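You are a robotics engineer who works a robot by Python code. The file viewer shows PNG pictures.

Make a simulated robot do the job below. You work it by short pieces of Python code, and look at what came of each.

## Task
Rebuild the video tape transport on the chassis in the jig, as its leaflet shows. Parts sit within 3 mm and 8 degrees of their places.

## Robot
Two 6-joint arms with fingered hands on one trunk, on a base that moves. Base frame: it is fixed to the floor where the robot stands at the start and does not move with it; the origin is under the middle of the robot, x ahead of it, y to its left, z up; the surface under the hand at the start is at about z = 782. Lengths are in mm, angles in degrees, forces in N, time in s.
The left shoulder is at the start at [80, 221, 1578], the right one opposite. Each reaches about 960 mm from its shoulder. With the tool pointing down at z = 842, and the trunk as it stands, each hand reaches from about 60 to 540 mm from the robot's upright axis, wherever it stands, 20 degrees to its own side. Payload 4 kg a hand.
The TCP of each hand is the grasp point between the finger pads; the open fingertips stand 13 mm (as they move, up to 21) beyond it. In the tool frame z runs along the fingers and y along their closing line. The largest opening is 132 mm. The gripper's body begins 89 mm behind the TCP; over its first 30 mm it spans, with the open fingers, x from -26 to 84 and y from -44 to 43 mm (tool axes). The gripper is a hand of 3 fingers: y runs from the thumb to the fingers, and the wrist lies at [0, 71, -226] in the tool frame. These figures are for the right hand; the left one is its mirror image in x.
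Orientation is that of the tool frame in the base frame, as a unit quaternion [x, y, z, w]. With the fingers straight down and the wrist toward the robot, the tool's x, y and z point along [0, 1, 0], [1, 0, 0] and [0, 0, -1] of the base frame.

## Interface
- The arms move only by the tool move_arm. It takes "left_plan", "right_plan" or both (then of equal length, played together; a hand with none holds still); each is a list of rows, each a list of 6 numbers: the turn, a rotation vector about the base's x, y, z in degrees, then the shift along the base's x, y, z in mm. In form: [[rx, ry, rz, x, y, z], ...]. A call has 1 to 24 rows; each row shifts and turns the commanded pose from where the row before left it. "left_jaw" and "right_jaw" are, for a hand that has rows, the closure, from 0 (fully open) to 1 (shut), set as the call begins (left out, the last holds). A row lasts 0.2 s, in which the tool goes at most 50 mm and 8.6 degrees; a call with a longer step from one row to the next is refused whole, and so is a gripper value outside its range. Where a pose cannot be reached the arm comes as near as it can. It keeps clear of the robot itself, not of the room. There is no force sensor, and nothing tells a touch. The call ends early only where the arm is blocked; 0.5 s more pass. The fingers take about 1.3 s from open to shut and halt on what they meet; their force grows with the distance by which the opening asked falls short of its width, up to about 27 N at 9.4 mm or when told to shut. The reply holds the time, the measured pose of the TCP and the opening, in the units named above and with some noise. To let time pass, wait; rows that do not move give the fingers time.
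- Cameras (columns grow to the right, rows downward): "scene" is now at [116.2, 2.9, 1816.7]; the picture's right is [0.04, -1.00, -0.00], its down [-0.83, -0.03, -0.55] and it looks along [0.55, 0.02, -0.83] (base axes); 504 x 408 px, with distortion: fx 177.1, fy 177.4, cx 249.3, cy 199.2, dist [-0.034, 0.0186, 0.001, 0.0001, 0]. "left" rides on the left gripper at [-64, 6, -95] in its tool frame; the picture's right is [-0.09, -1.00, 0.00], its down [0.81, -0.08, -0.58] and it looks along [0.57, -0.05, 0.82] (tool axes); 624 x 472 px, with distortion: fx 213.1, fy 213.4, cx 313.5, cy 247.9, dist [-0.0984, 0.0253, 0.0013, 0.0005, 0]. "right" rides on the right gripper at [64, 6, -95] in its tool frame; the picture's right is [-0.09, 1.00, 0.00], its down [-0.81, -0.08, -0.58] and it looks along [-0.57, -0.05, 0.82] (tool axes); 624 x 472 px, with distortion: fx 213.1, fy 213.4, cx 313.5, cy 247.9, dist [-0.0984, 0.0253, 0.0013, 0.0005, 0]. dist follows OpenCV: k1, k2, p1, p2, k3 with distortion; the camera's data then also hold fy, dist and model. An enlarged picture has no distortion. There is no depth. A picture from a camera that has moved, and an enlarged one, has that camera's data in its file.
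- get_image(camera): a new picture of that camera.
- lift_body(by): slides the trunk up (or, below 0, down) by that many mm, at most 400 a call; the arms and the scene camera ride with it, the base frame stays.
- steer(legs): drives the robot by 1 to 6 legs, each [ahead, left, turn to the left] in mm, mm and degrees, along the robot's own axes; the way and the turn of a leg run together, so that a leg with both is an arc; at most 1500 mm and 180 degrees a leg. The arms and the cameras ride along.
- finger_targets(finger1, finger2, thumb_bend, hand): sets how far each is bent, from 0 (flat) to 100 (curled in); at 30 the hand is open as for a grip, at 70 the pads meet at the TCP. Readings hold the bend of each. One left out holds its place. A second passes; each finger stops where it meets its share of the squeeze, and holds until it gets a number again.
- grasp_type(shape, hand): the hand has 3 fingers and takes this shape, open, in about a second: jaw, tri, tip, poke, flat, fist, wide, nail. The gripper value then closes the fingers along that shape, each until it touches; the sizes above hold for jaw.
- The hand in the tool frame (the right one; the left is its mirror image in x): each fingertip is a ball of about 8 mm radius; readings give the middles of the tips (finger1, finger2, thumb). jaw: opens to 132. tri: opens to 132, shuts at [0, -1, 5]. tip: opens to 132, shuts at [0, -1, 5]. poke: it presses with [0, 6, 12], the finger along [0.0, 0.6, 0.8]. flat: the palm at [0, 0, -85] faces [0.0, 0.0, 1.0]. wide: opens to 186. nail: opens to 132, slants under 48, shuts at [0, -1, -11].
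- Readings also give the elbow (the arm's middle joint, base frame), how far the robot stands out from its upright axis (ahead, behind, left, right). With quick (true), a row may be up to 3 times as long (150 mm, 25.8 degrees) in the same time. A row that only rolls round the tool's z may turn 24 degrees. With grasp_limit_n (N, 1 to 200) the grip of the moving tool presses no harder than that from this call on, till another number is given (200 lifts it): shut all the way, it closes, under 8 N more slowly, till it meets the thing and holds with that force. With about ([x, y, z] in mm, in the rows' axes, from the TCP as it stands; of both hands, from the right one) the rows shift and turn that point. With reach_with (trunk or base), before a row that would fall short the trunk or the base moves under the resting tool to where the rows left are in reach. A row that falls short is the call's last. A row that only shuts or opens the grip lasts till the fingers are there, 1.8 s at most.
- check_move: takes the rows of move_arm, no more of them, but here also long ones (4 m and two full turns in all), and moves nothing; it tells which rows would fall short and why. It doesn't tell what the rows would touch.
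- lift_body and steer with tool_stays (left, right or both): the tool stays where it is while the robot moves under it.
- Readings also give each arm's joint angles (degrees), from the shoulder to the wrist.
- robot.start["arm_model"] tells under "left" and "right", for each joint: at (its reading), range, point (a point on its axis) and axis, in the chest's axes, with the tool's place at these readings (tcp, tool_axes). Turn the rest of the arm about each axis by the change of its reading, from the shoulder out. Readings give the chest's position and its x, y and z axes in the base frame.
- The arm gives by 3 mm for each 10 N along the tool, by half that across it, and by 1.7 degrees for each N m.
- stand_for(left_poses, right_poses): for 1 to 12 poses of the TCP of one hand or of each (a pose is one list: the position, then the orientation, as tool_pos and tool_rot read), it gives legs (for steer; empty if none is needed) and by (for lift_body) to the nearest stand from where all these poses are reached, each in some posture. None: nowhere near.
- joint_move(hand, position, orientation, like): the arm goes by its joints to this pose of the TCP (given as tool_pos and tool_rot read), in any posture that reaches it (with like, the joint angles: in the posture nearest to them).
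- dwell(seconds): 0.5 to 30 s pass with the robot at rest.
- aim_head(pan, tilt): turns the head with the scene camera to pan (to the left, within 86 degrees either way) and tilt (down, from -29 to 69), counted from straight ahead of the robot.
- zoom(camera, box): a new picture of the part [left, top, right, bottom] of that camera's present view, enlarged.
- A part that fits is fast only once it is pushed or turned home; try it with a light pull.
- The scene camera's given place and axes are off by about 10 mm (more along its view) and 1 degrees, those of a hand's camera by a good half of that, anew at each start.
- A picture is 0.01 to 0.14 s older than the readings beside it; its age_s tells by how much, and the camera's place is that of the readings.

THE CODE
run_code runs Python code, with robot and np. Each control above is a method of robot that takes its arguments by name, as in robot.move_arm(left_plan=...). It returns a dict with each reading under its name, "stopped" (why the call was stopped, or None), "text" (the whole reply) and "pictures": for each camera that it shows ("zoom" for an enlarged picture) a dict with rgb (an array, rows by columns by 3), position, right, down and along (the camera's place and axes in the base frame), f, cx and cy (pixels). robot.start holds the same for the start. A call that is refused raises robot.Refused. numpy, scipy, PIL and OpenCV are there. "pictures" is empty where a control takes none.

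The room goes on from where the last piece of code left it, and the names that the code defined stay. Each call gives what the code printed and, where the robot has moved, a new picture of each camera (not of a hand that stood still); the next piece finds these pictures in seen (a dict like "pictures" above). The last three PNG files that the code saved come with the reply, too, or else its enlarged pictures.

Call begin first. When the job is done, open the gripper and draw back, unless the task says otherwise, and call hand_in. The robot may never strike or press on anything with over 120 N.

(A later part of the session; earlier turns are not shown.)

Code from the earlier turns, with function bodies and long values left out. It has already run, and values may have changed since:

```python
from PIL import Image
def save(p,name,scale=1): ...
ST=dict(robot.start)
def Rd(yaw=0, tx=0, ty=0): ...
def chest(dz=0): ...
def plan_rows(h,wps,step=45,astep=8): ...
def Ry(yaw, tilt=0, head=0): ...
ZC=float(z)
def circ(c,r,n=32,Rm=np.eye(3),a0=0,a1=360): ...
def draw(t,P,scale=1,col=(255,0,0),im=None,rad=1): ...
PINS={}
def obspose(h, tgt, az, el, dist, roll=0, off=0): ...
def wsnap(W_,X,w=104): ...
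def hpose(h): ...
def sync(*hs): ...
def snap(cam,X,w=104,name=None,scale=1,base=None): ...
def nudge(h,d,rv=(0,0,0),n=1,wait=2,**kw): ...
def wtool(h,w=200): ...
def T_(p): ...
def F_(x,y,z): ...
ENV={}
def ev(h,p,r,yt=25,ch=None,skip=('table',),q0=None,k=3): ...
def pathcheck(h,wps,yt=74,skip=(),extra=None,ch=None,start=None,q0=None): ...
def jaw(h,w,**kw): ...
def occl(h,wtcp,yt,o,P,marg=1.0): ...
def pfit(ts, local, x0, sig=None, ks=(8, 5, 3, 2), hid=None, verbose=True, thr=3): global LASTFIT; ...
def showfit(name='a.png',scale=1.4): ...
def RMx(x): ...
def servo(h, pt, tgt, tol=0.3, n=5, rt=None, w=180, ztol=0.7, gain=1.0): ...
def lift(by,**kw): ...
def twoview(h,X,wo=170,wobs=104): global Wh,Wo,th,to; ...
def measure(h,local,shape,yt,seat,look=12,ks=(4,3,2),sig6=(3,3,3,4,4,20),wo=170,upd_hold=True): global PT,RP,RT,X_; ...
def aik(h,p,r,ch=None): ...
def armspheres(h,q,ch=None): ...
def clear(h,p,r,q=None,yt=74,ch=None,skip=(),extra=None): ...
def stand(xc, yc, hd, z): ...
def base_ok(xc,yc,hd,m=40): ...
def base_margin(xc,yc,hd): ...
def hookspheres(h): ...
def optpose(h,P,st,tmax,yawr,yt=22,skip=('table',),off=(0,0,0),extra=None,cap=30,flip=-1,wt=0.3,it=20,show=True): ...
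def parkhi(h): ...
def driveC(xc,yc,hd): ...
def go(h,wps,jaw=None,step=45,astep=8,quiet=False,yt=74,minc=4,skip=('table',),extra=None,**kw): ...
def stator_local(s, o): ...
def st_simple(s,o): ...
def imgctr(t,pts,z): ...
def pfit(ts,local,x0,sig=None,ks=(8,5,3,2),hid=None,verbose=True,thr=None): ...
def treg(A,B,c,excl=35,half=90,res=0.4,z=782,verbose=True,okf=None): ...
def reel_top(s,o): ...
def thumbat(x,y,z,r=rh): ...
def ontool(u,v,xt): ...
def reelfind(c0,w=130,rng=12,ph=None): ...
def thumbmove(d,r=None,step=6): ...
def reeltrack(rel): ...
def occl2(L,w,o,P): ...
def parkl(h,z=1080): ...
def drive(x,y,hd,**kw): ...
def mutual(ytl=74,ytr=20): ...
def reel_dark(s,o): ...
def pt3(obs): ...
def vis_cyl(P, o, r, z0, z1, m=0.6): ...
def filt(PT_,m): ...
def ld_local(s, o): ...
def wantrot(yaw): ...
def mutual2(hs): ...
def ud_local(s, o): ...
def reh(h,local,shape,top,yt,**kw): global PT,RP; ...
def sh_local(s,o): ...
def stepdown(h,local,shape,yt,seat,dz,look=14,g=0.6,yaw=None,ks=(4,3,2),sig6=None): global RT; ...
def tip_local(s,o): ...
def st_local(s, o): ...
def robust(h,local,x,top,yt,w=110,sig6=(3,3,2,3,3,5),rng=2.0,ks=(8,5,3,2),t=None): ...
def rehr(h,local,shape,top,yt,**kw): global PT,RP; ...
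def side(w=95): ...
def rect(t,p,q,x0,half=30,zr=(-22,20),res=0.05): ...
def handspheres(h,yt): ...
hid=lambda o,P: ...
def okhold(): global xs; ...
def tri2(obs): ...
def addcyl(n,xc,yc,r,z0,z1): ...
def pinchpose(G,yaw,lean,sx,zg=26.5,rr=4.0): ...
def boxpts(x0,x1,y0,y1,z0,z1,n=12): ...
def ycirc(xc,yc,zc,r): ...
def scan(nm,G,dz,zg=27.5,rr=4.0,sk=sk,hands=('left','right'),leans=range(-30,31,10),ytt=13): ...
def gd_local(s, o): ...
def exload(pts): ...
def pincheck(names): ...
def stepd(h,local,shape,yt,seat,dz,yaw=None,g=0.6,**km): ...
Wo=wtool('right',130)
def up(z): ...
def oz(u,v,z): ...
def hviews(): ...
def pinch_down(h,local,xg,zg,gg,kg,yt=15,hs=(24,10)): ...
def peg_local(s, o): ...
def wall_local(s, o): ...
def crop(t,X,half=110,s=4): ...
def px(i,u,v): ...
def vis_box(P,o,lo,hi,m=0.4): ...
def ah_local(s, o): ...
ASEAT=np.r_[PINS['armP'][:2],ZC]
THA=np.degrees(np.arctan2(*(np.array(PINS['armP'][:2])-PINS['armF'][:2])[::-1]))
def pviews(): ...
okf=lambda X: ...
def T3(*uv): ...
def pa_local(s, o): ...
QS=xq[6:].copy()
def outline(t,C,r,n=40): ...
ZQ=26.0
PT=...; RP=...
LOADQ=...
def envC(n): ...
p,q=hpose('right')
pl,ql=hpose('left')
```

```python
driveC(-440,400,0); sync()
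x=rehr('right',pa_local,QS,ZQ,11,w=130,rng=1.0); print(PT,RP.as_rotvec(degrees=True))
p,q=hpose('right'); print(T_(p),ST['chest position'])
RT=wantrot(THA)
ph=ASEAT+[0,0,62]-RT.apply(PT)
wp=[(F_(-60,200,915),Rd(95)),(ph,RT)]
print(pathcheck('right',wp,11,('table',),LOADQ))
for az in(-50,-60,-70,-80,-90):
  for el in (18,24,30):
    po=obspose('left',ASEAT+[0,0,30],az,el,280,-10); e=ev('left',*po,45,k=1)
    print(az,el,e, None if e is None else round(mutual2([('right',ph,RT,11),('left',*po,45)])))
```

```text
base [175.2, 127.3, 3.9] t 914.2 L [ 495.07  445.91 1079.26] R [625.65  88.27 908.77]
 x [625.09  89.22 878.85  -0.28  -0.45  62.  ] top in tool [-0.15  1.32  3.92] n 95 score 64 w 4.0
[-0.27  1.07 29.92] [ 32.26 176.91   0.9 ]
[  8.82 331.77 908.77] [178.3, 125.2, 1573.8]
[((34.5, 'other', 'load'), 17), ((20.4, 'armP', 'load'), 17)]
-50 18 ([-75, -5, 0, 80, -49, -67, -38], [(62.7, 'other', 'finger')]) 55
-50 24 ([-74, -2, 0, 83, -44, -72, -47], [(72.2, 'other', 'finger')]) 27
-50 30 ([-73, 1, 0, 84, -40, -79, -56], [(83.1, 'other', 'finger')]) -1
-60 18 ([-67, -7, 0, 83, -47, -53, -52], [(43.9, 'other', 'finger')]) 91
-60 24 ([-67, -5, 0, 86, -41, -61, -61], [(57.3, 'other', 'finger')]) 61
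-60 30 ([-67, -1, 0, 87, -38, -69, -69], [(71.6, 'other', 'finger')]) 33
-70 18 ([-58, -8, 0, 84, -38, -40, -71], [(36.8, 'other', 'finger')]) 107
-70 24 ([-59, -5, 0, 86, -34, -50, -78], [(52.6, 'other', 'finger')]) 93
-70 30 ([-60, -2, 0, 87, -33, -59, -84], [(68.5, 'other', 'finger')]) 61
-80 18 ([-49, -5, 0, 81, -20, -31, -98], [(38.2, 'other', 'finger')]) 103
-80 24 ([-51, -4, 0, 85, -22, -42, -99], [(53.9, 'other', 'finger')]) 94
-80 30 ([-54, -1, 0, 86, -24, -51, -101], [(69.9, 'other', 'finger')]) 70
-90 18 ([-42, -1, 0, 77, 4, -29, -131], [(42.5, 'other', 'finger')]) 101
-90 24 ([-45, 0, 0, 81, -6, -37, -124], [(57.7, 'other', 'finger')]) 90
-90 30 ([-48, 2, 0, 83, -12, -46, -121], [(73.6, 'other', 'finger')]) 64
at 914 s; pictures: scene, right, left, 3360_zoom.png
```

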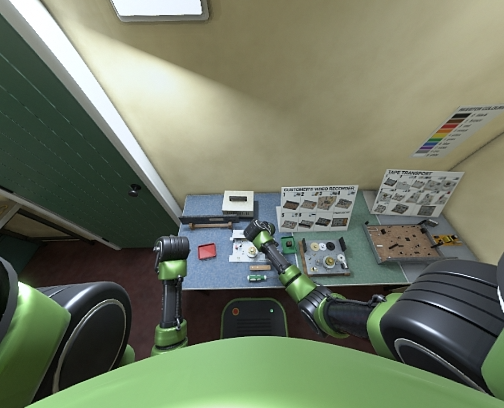

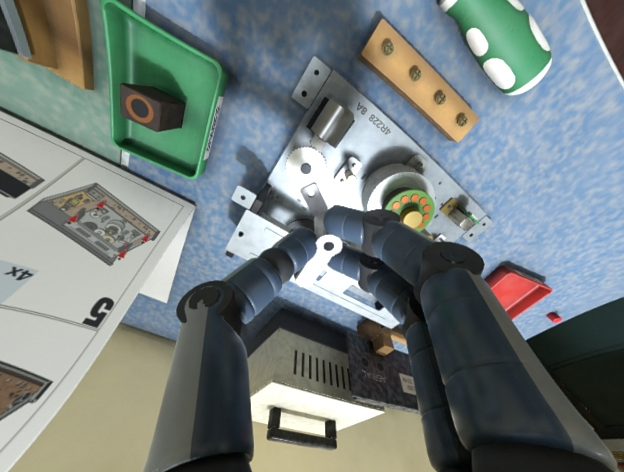

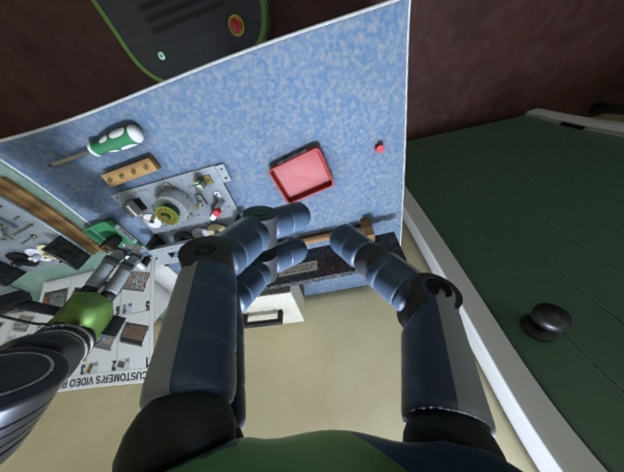

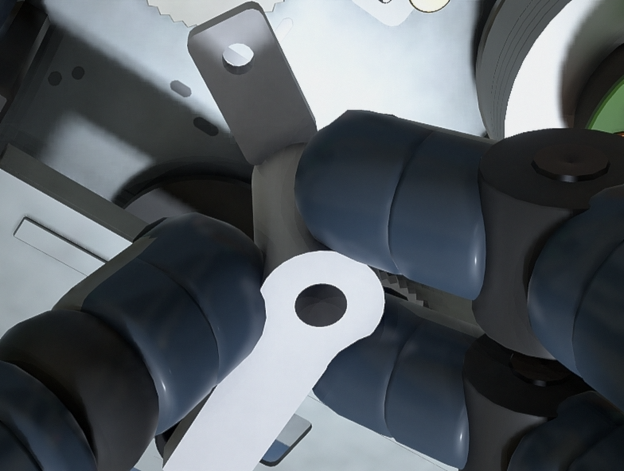

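```python
go('right',wp,step=16,astep=5,yt=11,extra=LOADQ)
x=rehr('right',pa_local,QS,ZQ,11,w=130,rng=1.0); print(PT,RP.as_rotvec(degrees=True))
po=obspose('left',ASEAT+[0,0,35],-70,24,280,-10); print(po[0],po[1].as_euler('xyz',degrees=True))
wl=[([480,300,1020],Ry(-125,30,-45)),po]
print(pathcheck('left',wl,45,('table',)))
for w in wl: print(ev('left',*w,45), mutual2([('right',*hpose('right'),11),('left',*w,45)]))
```

```text
right at [ 559.45 -159.44  907.51] err [-2.79 -0.67 -0.01] [-0.16  0.19  0.19] w 4.0 q [5, -10, 0, 95, -38, -97, -75] t 918.3
   clearance (20.4, 'armP', 'load')
 x [ 560.15 -158.41  877.33   -0.37   -0.02    3.97] top in tool [-0.35  1.32  4.19] n 90 score 67 w 4.0
[-0.59  1.01 30.19] [ 31.96 176.73   1.2 ]
[513.02 -18.89 912.05] [172.52 -30.82 -67.26]
[((171.2, 'other', 'finger'), 11), ((57.2, 'other', 'finger'), 18)]
([-16, -41, 0, 130, -28, -54, -92], [(171.2, 'other', 'finger'), (209.2, 'rtray', 'finger'), (213.2, 'driver', 'finger')]) 305.7002403533863
([-59, -5, 0, 87, -34, -51, -79], [(57.2, 'other', 'finger'), (85.7, 'driver', 'finger'), (99.2, 'gtray', 'finger')]) 91.72055316736908
at 918 s; pictures: scene, right, 3368_zoom.png
```

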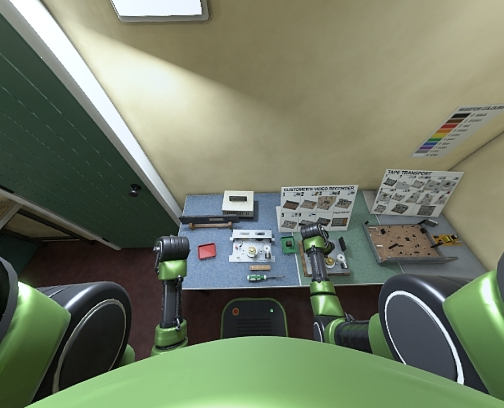

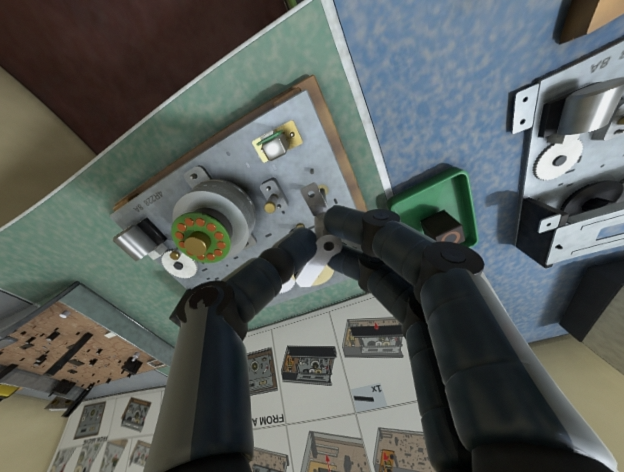

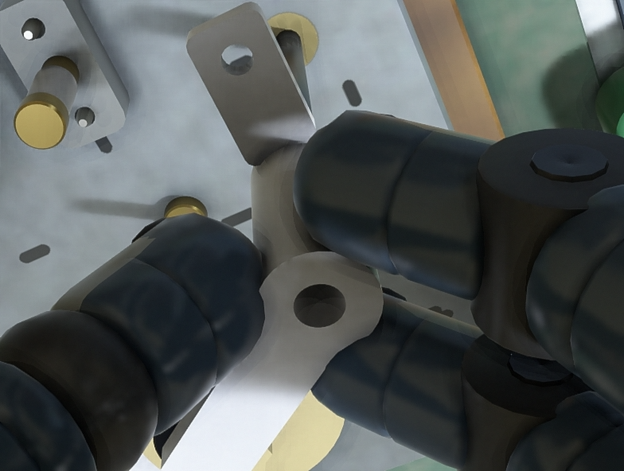

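```python
def cm(h,wps):
    rows,end=plan_rows(h,wps,150,25)
    r=robot.check_move(**{h+'_plan':rows[:24]}); return r['text'][:400]
wl=[([570,400,1040],Ry(-115,20,-30)),([560,180,990],Ry(-140,35,-60)),po]
print(pathcheck('left',wl,45,('table',)))
for w in wl: print(ev('left',*w,45,k=1), mutual2([('right',*hpose('right'),11),('left',*w,45)]))
print(cm('left',wl))
```

```text
[((192.0, 'panel', 'finger'), 13), ((130.5, 'other', 'finger'), 22), ((57.2, 'other', 'finger'), 34)]
([2, -22, 0, 125, -25, -69, -112], [(192.0, 'panel', 'finger')]) 304.7719816295354
([-30, -23, 0, 114, -25, -51, -92], [(130.5, 'other', 'finger')]) 208.77754363091248
([-59, -5, 0, 87, -34, -51, -79], [(57.2, 'other', 'finger')]) 91.72055316736908
every row is in reach
left fingertips at the last pose, as now bent (base frame): [[496.0, -16.0, 903.0], [504.0, -35.0, 915.0], [527.0, -15.0, 907.0]]
at 918 s; pictures: scene
```

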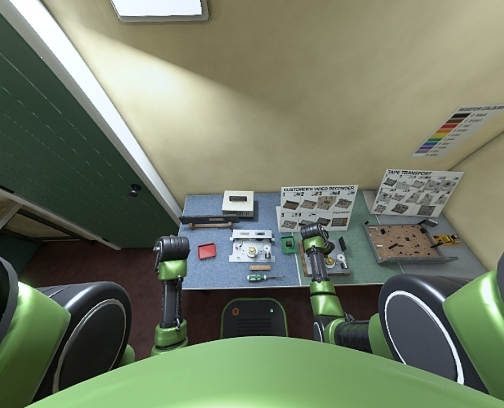

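```python
go('left',wl,jaw=1-80/132,step=35,yt=48)
x=measure('right',pa_local,QS,11,ASEAT,look=0,wo=170); showfit('a.png')
```

```text
left at [513.07 -19.34 913.69] err [ 0.05 -0.44  1.63] [ 0.13 -0.3   0.16] w 79.5 q [-60, -6, 0, 88, -35, -52, -78] t 923.0
   clearance (56.6, 'other', 'finger')
marks 7 9
part-seat [-1.89 -0.52 60.97] tilt [-0.65  0.36] yaw 4.0 slip [ 0.08 -0.07 -0.44] n [93, 49] score 82 w 4.0
at 923 s; pictures: scene, left, a.png
```

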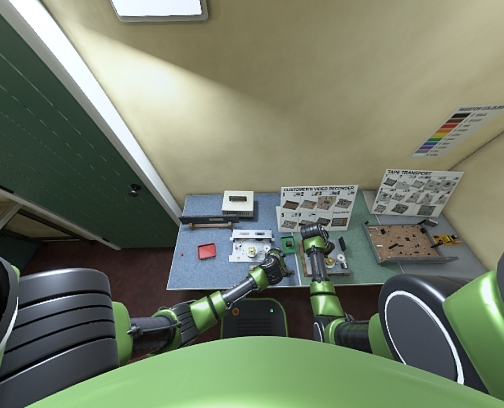

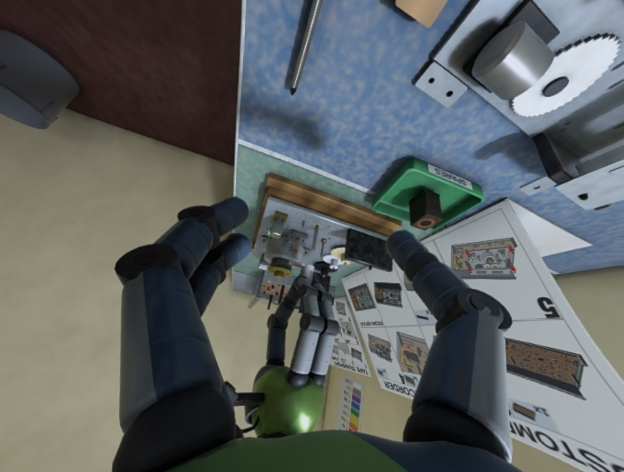

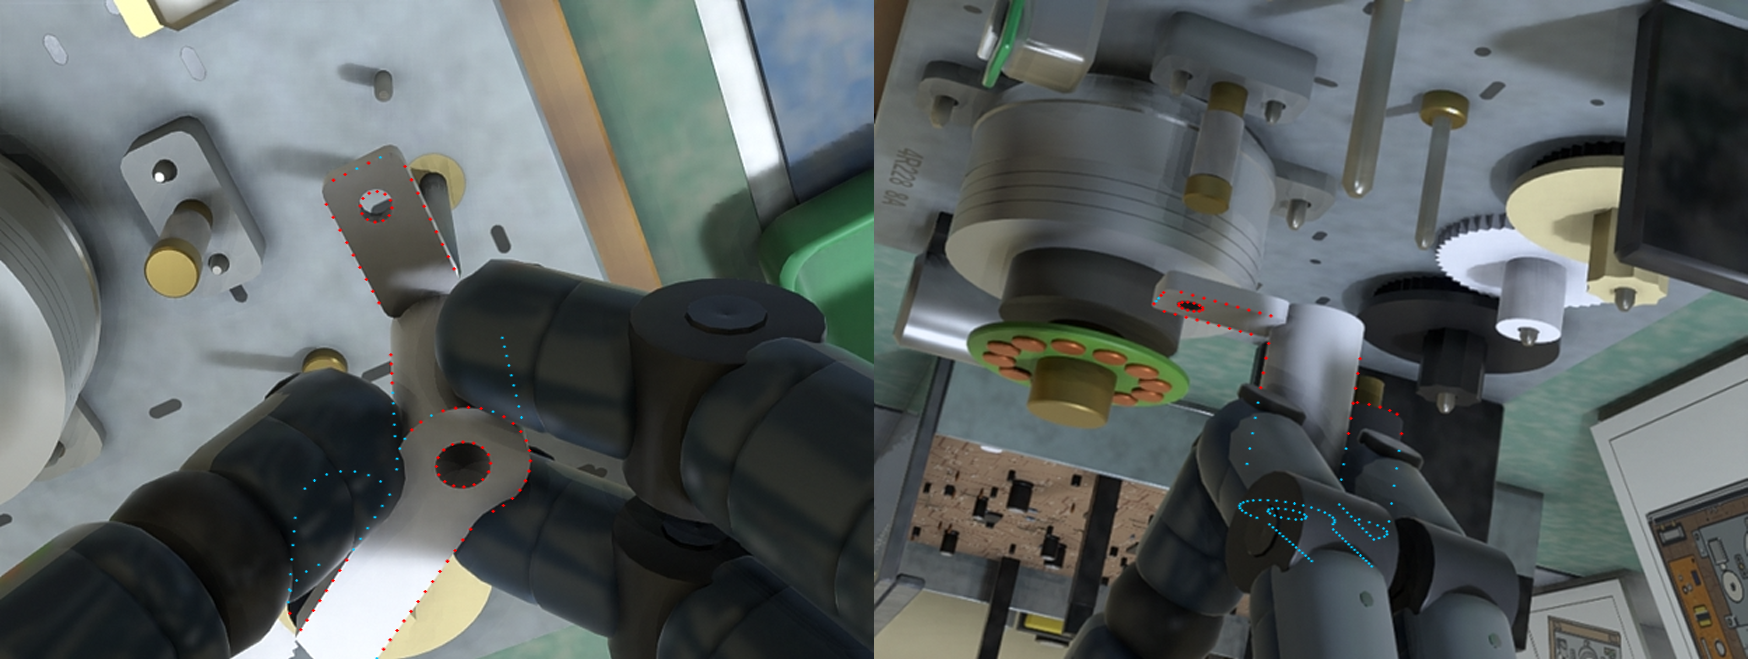

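```python
RT=wantrot(THA)
servo('right',PT,ASEAT+[0,0,39.2+8],rt=RT,gain=0.7,n=3)
x=measure('right',pa_local,QS,11,ASEAT,look=0,wo=170); showfit('a.png')
```

```text
 servo err [  1.91   0.53 -13.79] rot [ 0.64 -0.35 -0.02] marks 7
 servo err [-0.86  0.24  0.76] rot [0.13 0.24 0.  ] marks 5
 servo err [-0.84 -1.18 -0.58] rot [-0.38  0.09  0.01] marks 5
 servo err [ 0.09 -0.15  0.1 ] rot [ 0.08  0.05 -0.  ] marks 5
marks 5 6
part-seat [-0.2   0.27 47.55] tilt [ 0.16 -0.24] yaw 4.0 slip [-0.1   0.1   0.43] n [97, 47] score 109 w 4.0
at 926 s; pictures: scene, right, a.png
```

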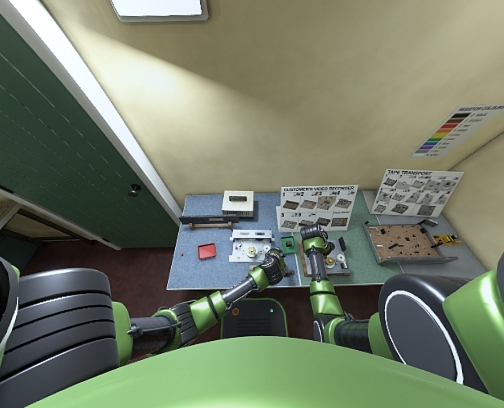

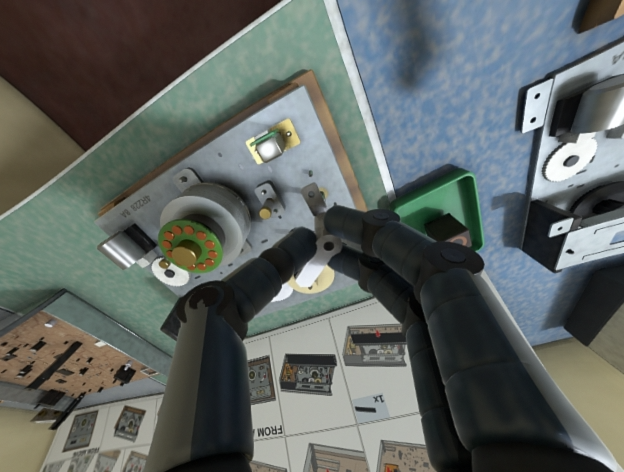

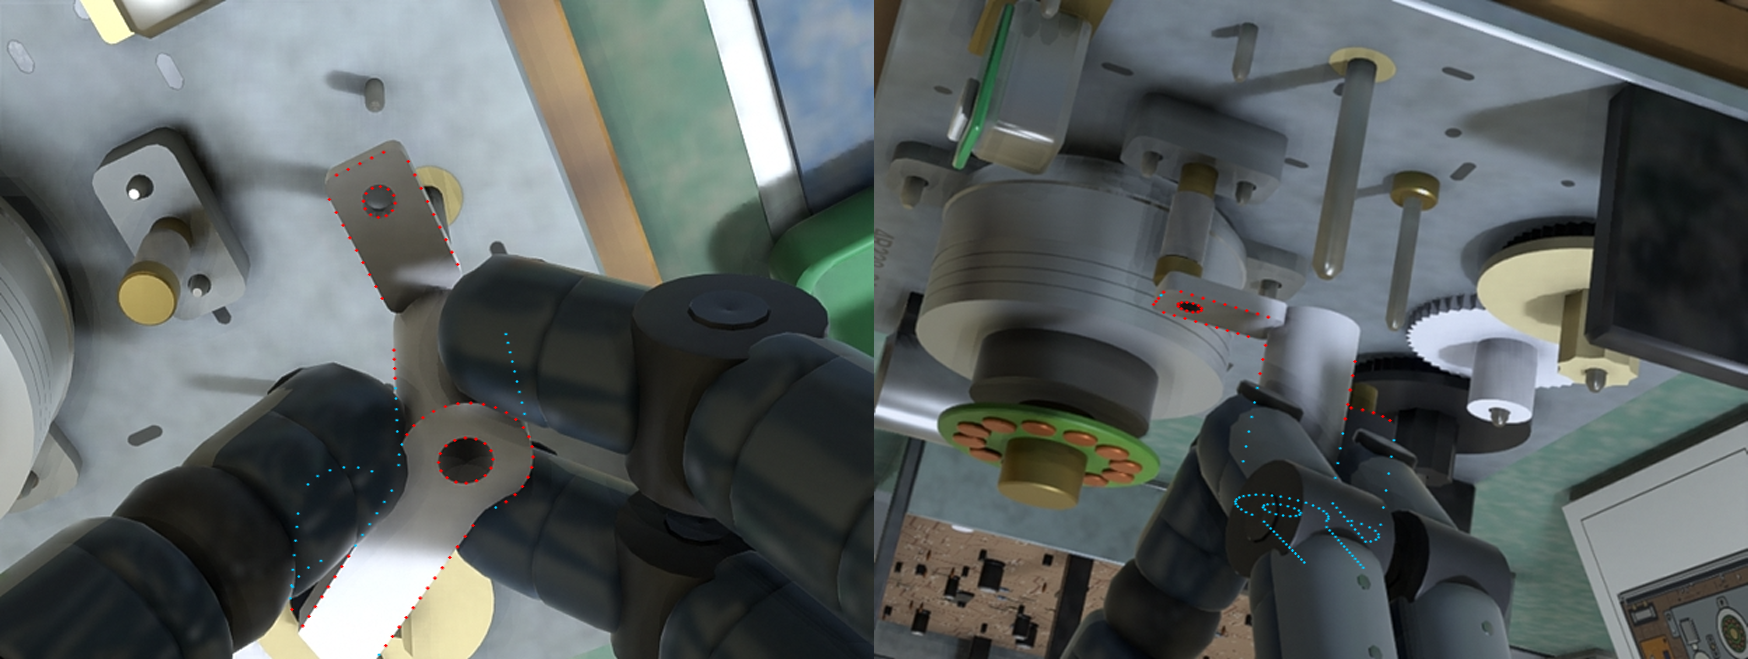

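```python
print(PINS['armP'],PINS['armF'])
pincheck(['armP','armF'])
P=np.array([np.r_[PINS['armP'][:2],z] for z in np.arange(ZC,ZC+48,2)]+[np.r_[PINS['armF'][:2],z] for z in np.arange(ZC,ZC+11,2)])
P=np.vstack([P,circ(X_[:3],7.07,24)[0] if isinstance(circ(X_[:3],7.07,24),tuple) else circ(X_[:3],7.07,24)])
ims=[draw(t,P,1.4) for t in (th,to)]; Image.fromarray(np.hstack(ims)).save('a.png')
```

```text
[ 562.76 -157.52  854.84    2.47    1.22] [ 542.63 -158.91  825.56    1.49    0.69]
hand armP [0.02 0.02] n8 | hand armF [-0.07  0.03] n16 | obs armP [0.13 0.05] n16 | obs armF [0.14 0.03] n16
at 926 s; pictures: a.png
```

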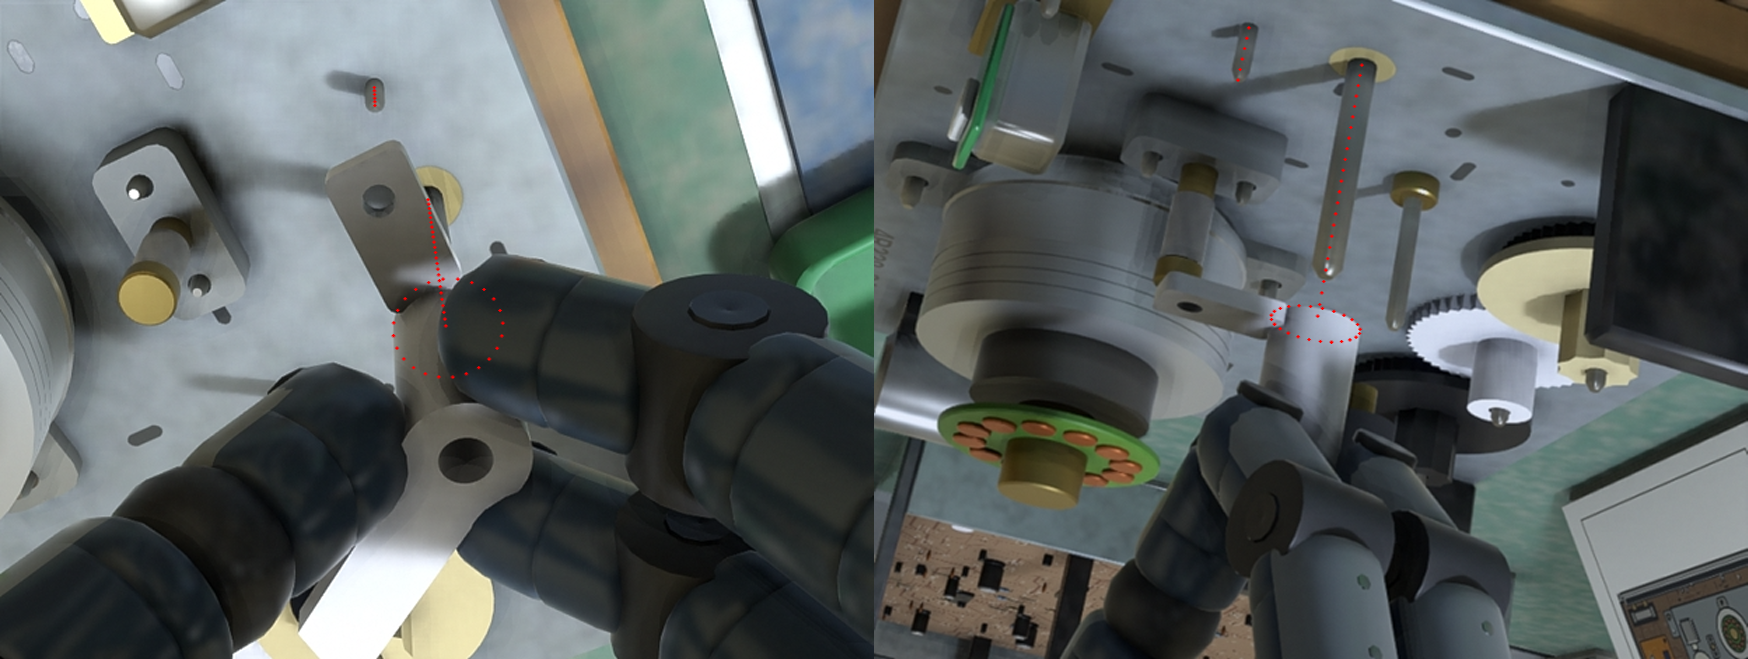

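```python
kmq=dict(look=2,wo=170)
x=stepd('right',pa_local,QS,11,ASEAT,6.0,THA,**kmq)
if np.hypot(*(x[:2]-ASEAT[:2]))>0.6: x=stepd('right',pa_local,QS,11,ASEAT,0.01,THA,**kmq)
x=stepd('right',pa_local,QS,11,ASEAT,4.0,THA,**kmq)
x=stepd('right',pa_local,QS,11,ASEAT,4.0,THA,**kmq); showfit('a.png')
```

```text
marks 5 6
part-seat [-0.24 -0.42 40.25] tilt [ 0.23 -0.37] yaw 4.0 slip [-0.04  0.03  0.13] n [93, 47] score 103 w 4.0
marks 5 6
part-seat [-0.15 -0.48 36.83] tilt [ 0.5  -0.54] yaw 4.1 slip [ 0.17 -0.04 -0.27] n [93, 49] score 103 w 4.0
marks 3 6
part-seat [ 1.1   0.94 33.24] tilt [-0.74  0.29] yaw 3.6 slip [ 0.1  -0.27  0.09] n [96, 31] score 86 w 4.0
at 929 s; pictures: scene, right, a.png
```

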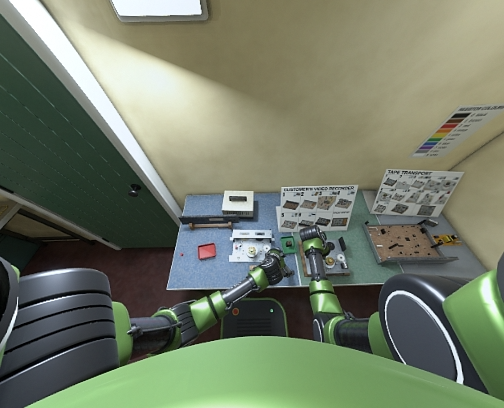

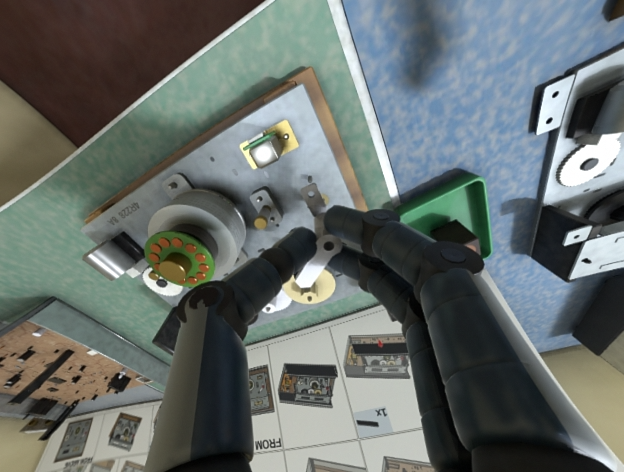

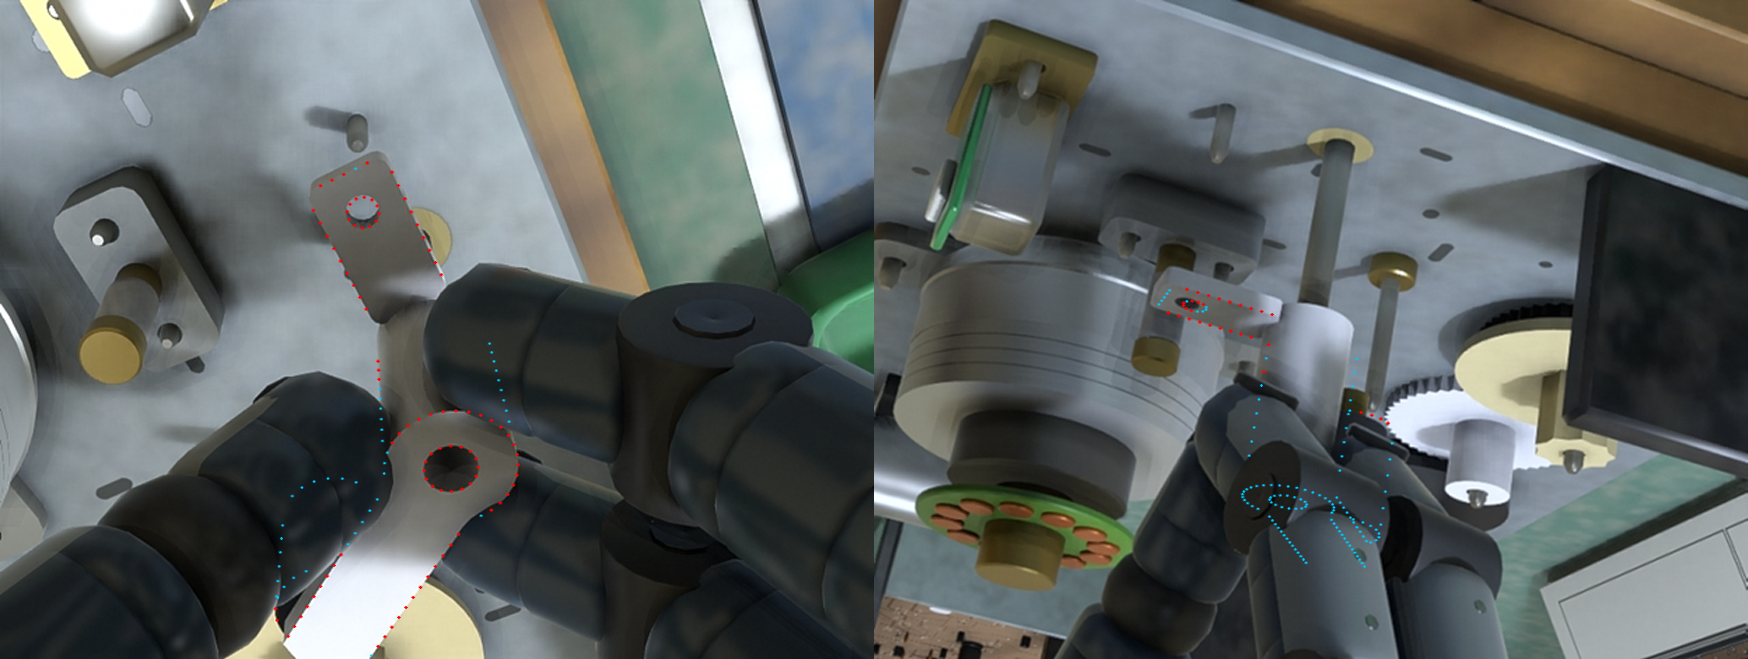

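```python
def meas2(h,local,shape,yt,seat,xg,top,look=2,w=130,sig=(1,1,2,1.5,1.5,3)):
    global Wo,to,X_
    o='left' if h=='right' else 'right'
    P0=PT.copy(); R0_=RP
    rehr(h,local,shape,top,yt,w=w,rng=0.8); fit1=list(LASTFIT)
    print('  in-hand slip',PT-P0,(RP*R0_.inv()).as_rotvec(degrees=True))
    Wo=wtool(o,130); to=wsnap(Wo,xg[:3]+[0,0,look],104)
    pq=(xg[:3]-(RMx(xg)*RP.inv()).apply(PT),RMx(xg)*RP.inv()); hid=lambda o_,P:occl(h,pq,yt,o_,P,0)
    x=pfit([to],local,xg,list(sig)+[.001]*len(shape),(5,3,2),hid,False); X_=x
    print('  obs: part-seat',x[:3]-seat,'tilt',x[3:5],'yaw %.1f'%x[5],'n',int(LASTFIT[0][2].sum()),'marks',Wo['n'])
    LASTFIT[:]=fit1+list(LASTFIT); return x
xg=np.r_[ASEAT+[0,0,33],0,0,THA,QS]
x=meas2('right',pa_local,QS,11,ASEAT,xg,ZQ)
for i in range(2):
    nudge('right',np.array([0,0,-6.]),n=3); xg=x.copy(); xg[2]-=6; xg[:2]=ASEAT[:2]
    x=meas2('right',pa_local,QS,11,ASEAT,xg,ZQ)
showfit('a.png')
```

```text
x [ 563.01 -156.25  848.65   -0.52   -0.91    4.01] top in tool [-0.38  1.32  4.25] n 89 score 69 w 4.0
  in-hand slip [-0.07  0.02 -0.01] [-0.03 -0.07  0.01]
  obs: part-seat [ 0.11  0.18 33.19] tilt [-0.27 -1.23] yaw 4.5 n 50 marks 6
 x [ 562.32 -158.9   844.2     0.16   -0.31    3.93] top in tool [-0.29  1.34  4.1 ] n 95 score 63 w 4.0
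  in-hand slip [ 0.41  0.2  -0.14] [-0.4   0.69  0.02]
  obs: part-seat [ 0.05  0.14 27.8 ] tilt [ 0.15 -1.64] yaw 6.1 n 43 marks 6
 x [ 561.93 -159.07  836.71   -1.98    1.4     4.16] top in tool [-0.2   1.16  3.97] n 91 score 67 w 4.0
  in-hand slip [ 0.57 -1.31 -0.17] [ 2.49  1.07 -0.06]
  obs: part-seat [-0.25  0.03 20.91] tilt [-2.03  1.39] yaw 4.0 n 46 marks 6
at 931 s; pictures: scene, right, a.png
```

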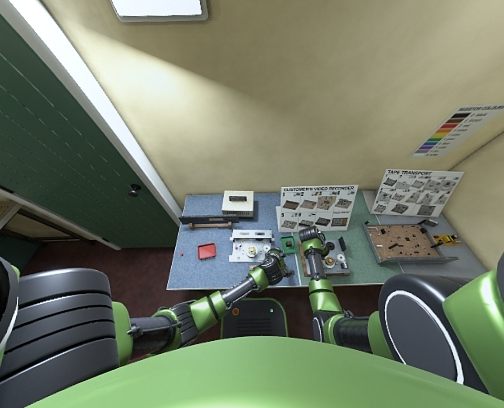

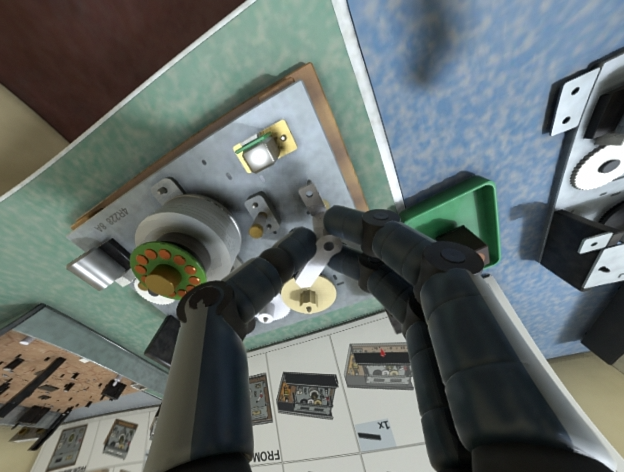

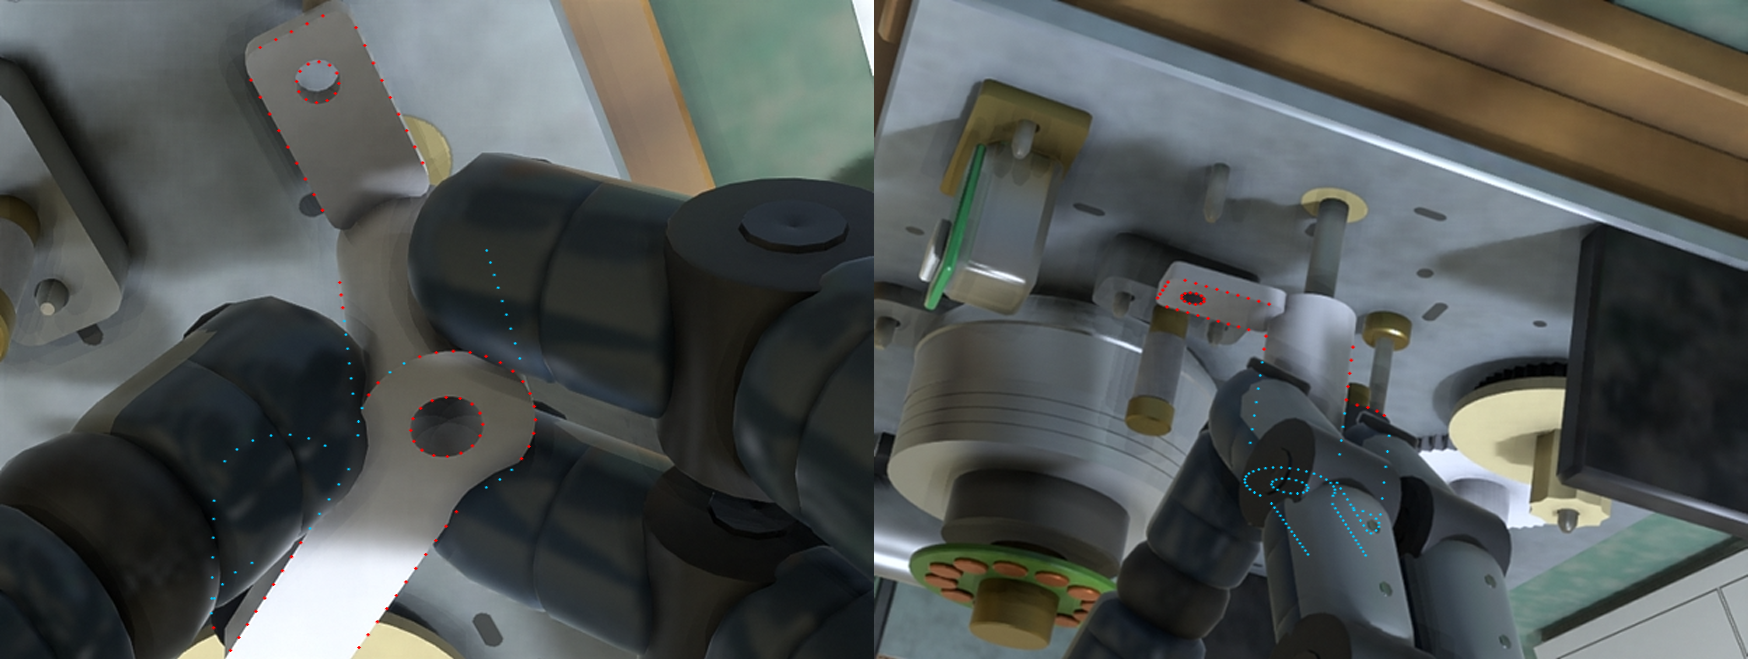

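```python
def corr(x,hh=26,g=0.7):
    u=RMx(x).apply([0,0,hh]); return -g*(x[:2]+u[:2]-ASEAT[:2])
for dz in (4.5,4.0):
    c=corr(x); print('corr',c)
    nudge('right',np.r_[c,-dz],n=3); xg=x.copy(); xg[2]-=dz; xg[:2]=ASEAT[:2]; xg[3:5]*=0.5
    x=meas2('right',pa_local,QS,11,ASEAT,xg,ZQ)
showfit('a.png')
```

```text
corr [-0.27 -0.66]
 x [ 562.04 -157.89  831.84    0.1    -0.27    3.9 ] top in tool [-0.23  1.29  4.01] n 96 score 65 w 4.0
  in-hand slip [-0.53  1.17  0.07] [-2.3  -1.1   0.13]
  obs: part-seat [-0.26  0.07 16.2 ] tilt [-0.27  0.19] yaw 3.5 n 40 marks 7
corr [ 0.12 -0.13]
 x [ 562.12 -158.35  828.97   -0.13   -0.24    3.84] top in tool [-0.23  1.28  3.98] n 95 score 70 w 4.0
  in-hand slip [-0.02 -0.03 -0.02] [ 0.04 -0.04  0.02]
  obs: part-seat [ 0.4   0.12 12.32] tilt [ 0.02 -1.86] yaw 6.5 n 43 marks 8
at 934 s; pictures: scene, right, a.png
```

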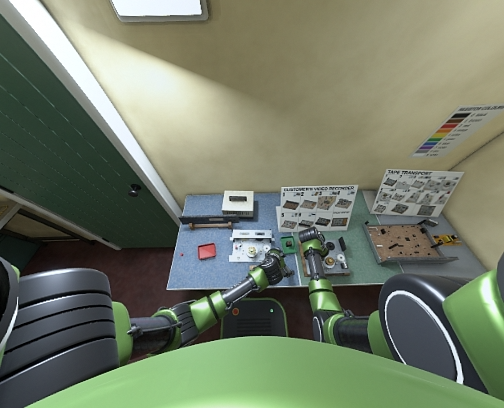

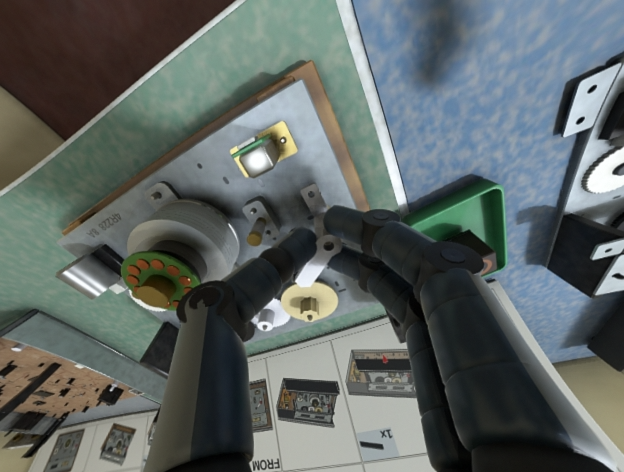

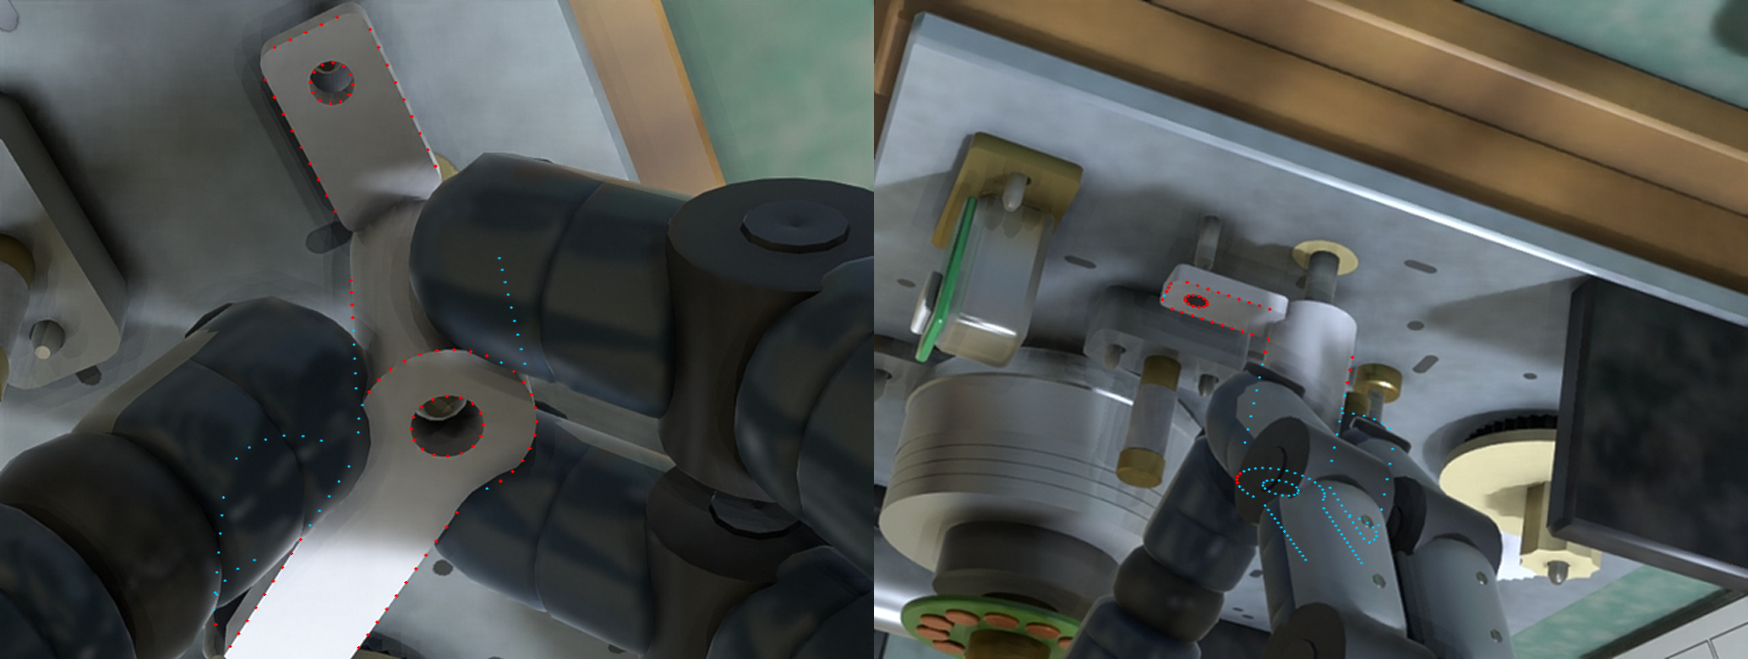

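```python
for dz in (3.8,3.5):
    nudge('right',np.r_[0,0,-dz],n=3); xg=x.copy(); xg[2]-=dz; xg[:2]=ASEAT[:2]; xg[3:5]=0; xg[5]=THA
    x=meas2('right',pa_local,QS,11,ASEAT,xg,ZQ,sig=(1,1,2,1,1,1))
showfit('a.png')
```

```text
x [ 562.77 -158.42  825.21   -0.08   -0.16    3.94] top in tool [-0.22  1.29  3.98] n 94 score 73 w 4.0
  in-hand slip [ 0.07  0.03 -0.  ] [-0.03  0.12  0.01]
  obs: part-seat [0.28 0.01 8.48] tilt [ 0.01 -0.9 ] yaw 4.2 n 43 marks 8
 x [ 562.33 -158.8   821.86   -0.12   -0.23    3.79] top in tool [-0.27  1.3   4.1 ] n 93 score 67 w 4.0
  in-hand slip [-0.06 -0.01  0.12] [ 0.05 -0.01 -0.01]
  obs: part-seat [0.21 0.14 5.87] tilt [ 0.17 -1.82] yaw 5.8 n 41 marks 8
at 936 s; pictures: scene, right, a.png
```

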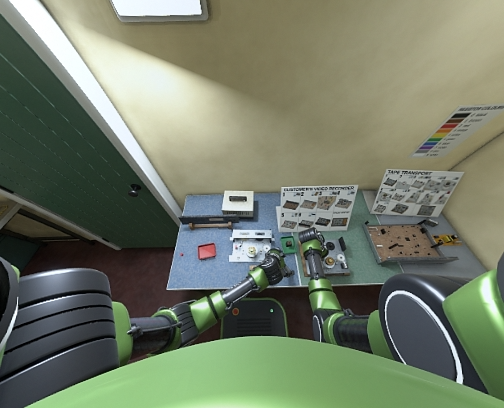

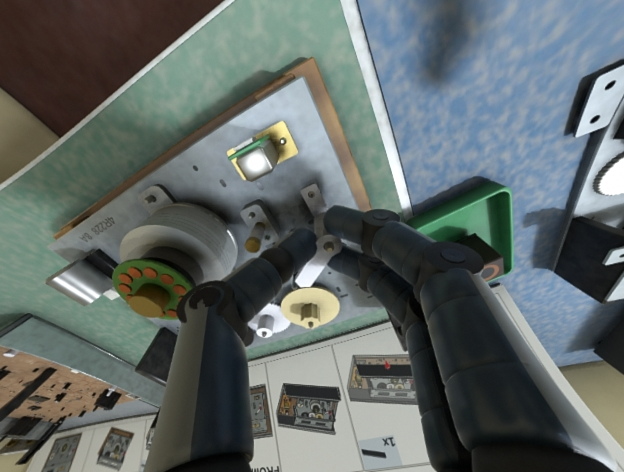

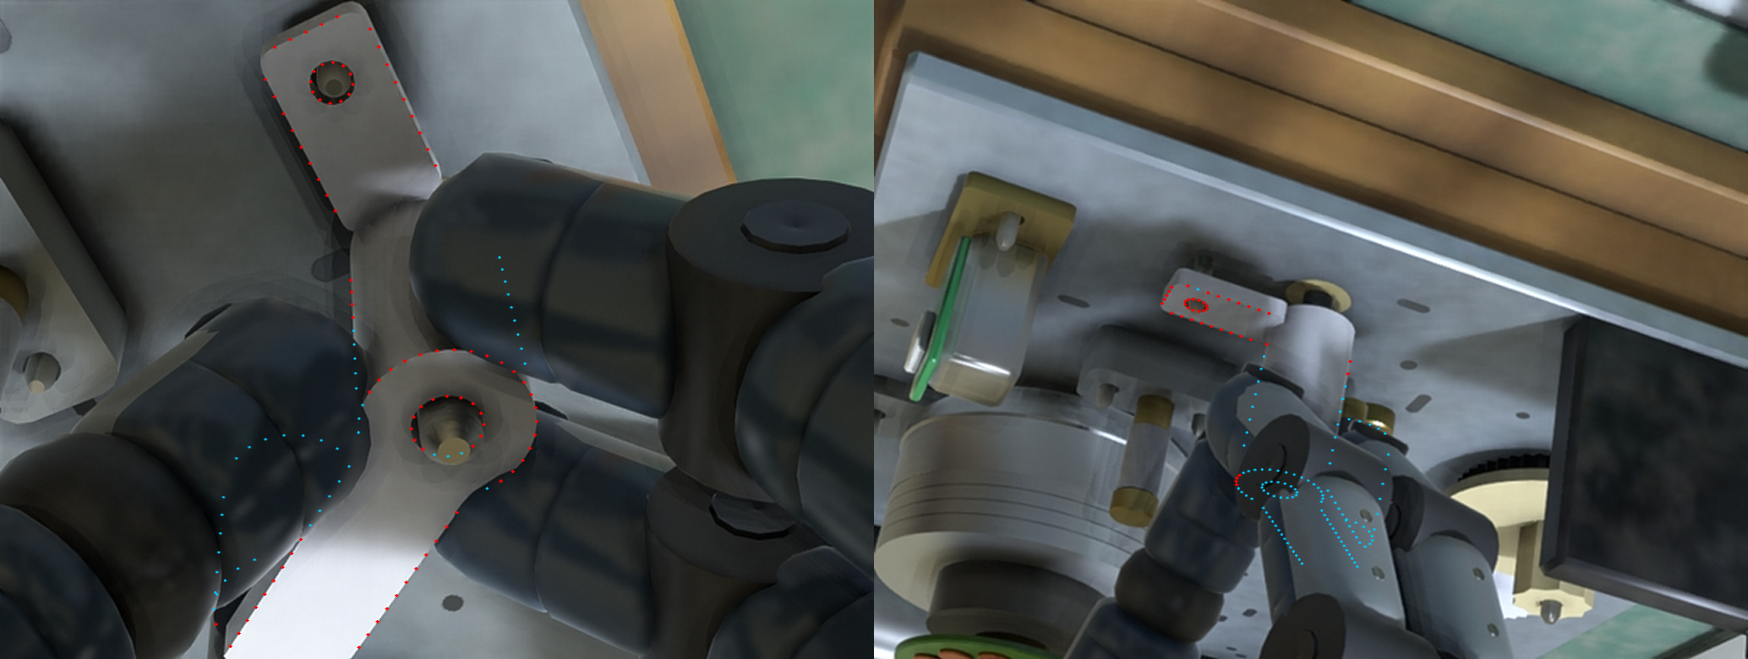

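```python
nudge('right',np.r_[0,0,-3.0],n=3); xg=x.copy(); xg[2]-=3; xg[:2]=ASEAT[:2]; xg[3:5]=0; xg[5]=THA
x=meas2('right',pa_local,QS,11,ASEAT,xg,ZQ,sig=(1,1,2,1,1,1))
jaw('right',13)
t=snap('right',ASEAT+[0,0,18],130); save(t,'b.png') if False else Image.fromarray(draw(t,np.array([ASEAT]),1.2)).save('b.png')
```

```text
x [ 562.75 -159.06  819.45   -0.01   -0.06    4.  ] top in tool [-0.25  1.22  4.03] n 88 score 59 w 4.0
  in-hand slip [ 0.07 -0.07 -0.07] [-0.02  0.12 -0.06]
  obs: part-seat [-0.31  2.11  3.68] tilt [ 0.93 -1.23] yaw 4.1 n 39 marks 10
ask 13 w 12.9 [[12.1, 13.7, 4.8], [-11.8, 13.7, 5.2], [0.5, -15.6, 3.6]]
at 938 s; pictures: scene, right, b.png
```

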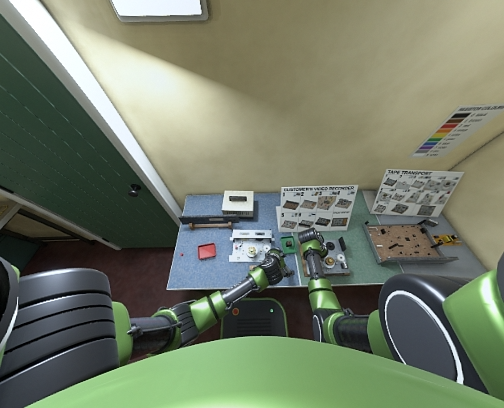

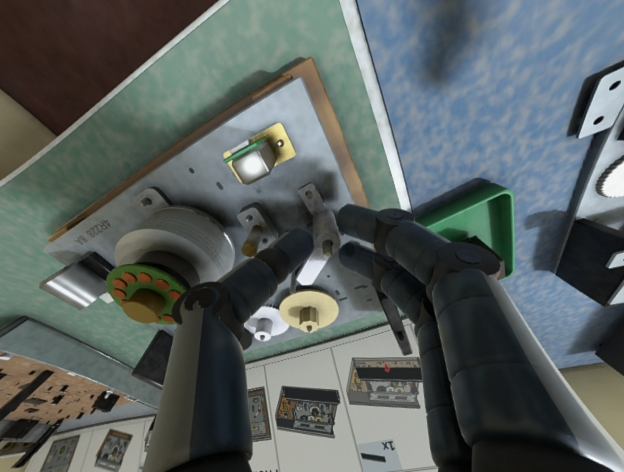

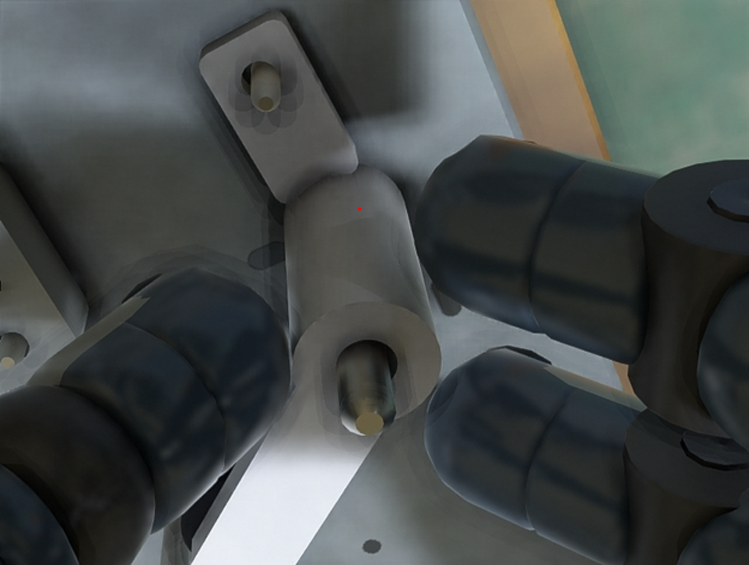

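```python
p,q=hpose('right'); e=q.apply([0,-1.0,0])
nudge('right',np.r_[e[:2],2.5],n=1)
nudge('right',np.r_[0,0,20.],n=5)
nudge('right',np.r_[0,0,30.],n=3); jaw('right',50)
p,q=twoview('right',ASEAT+[0,0,15],150)
hid=lambda o,P:occl('right',Wh['wtcp'],33,o,P,0)
XPA=pfit([th,to],pa_local,np.r_[ASEAT,0,0,THA,QS],[1,1,2,2,2,3]+[.001]*len(QS),(5,3,2),hid,False)
print(XPA[:3]-ASEAT,XPA[3:6],[int(o.sum()) for _,_,o in LASTFIT]); showfit('a.png')
```

```text
ask 50 w 49.4 [[12.7, 32.8, 5.6], [-12.7, 32.2, 5.6], [0.3, -34.3, 4.7]]
marks 5 11
[-0.1   0.33 -0.23] [-0.02  0.16  6.38] [134, 143]
at 943 s; pictures: scene, right, a.png
```

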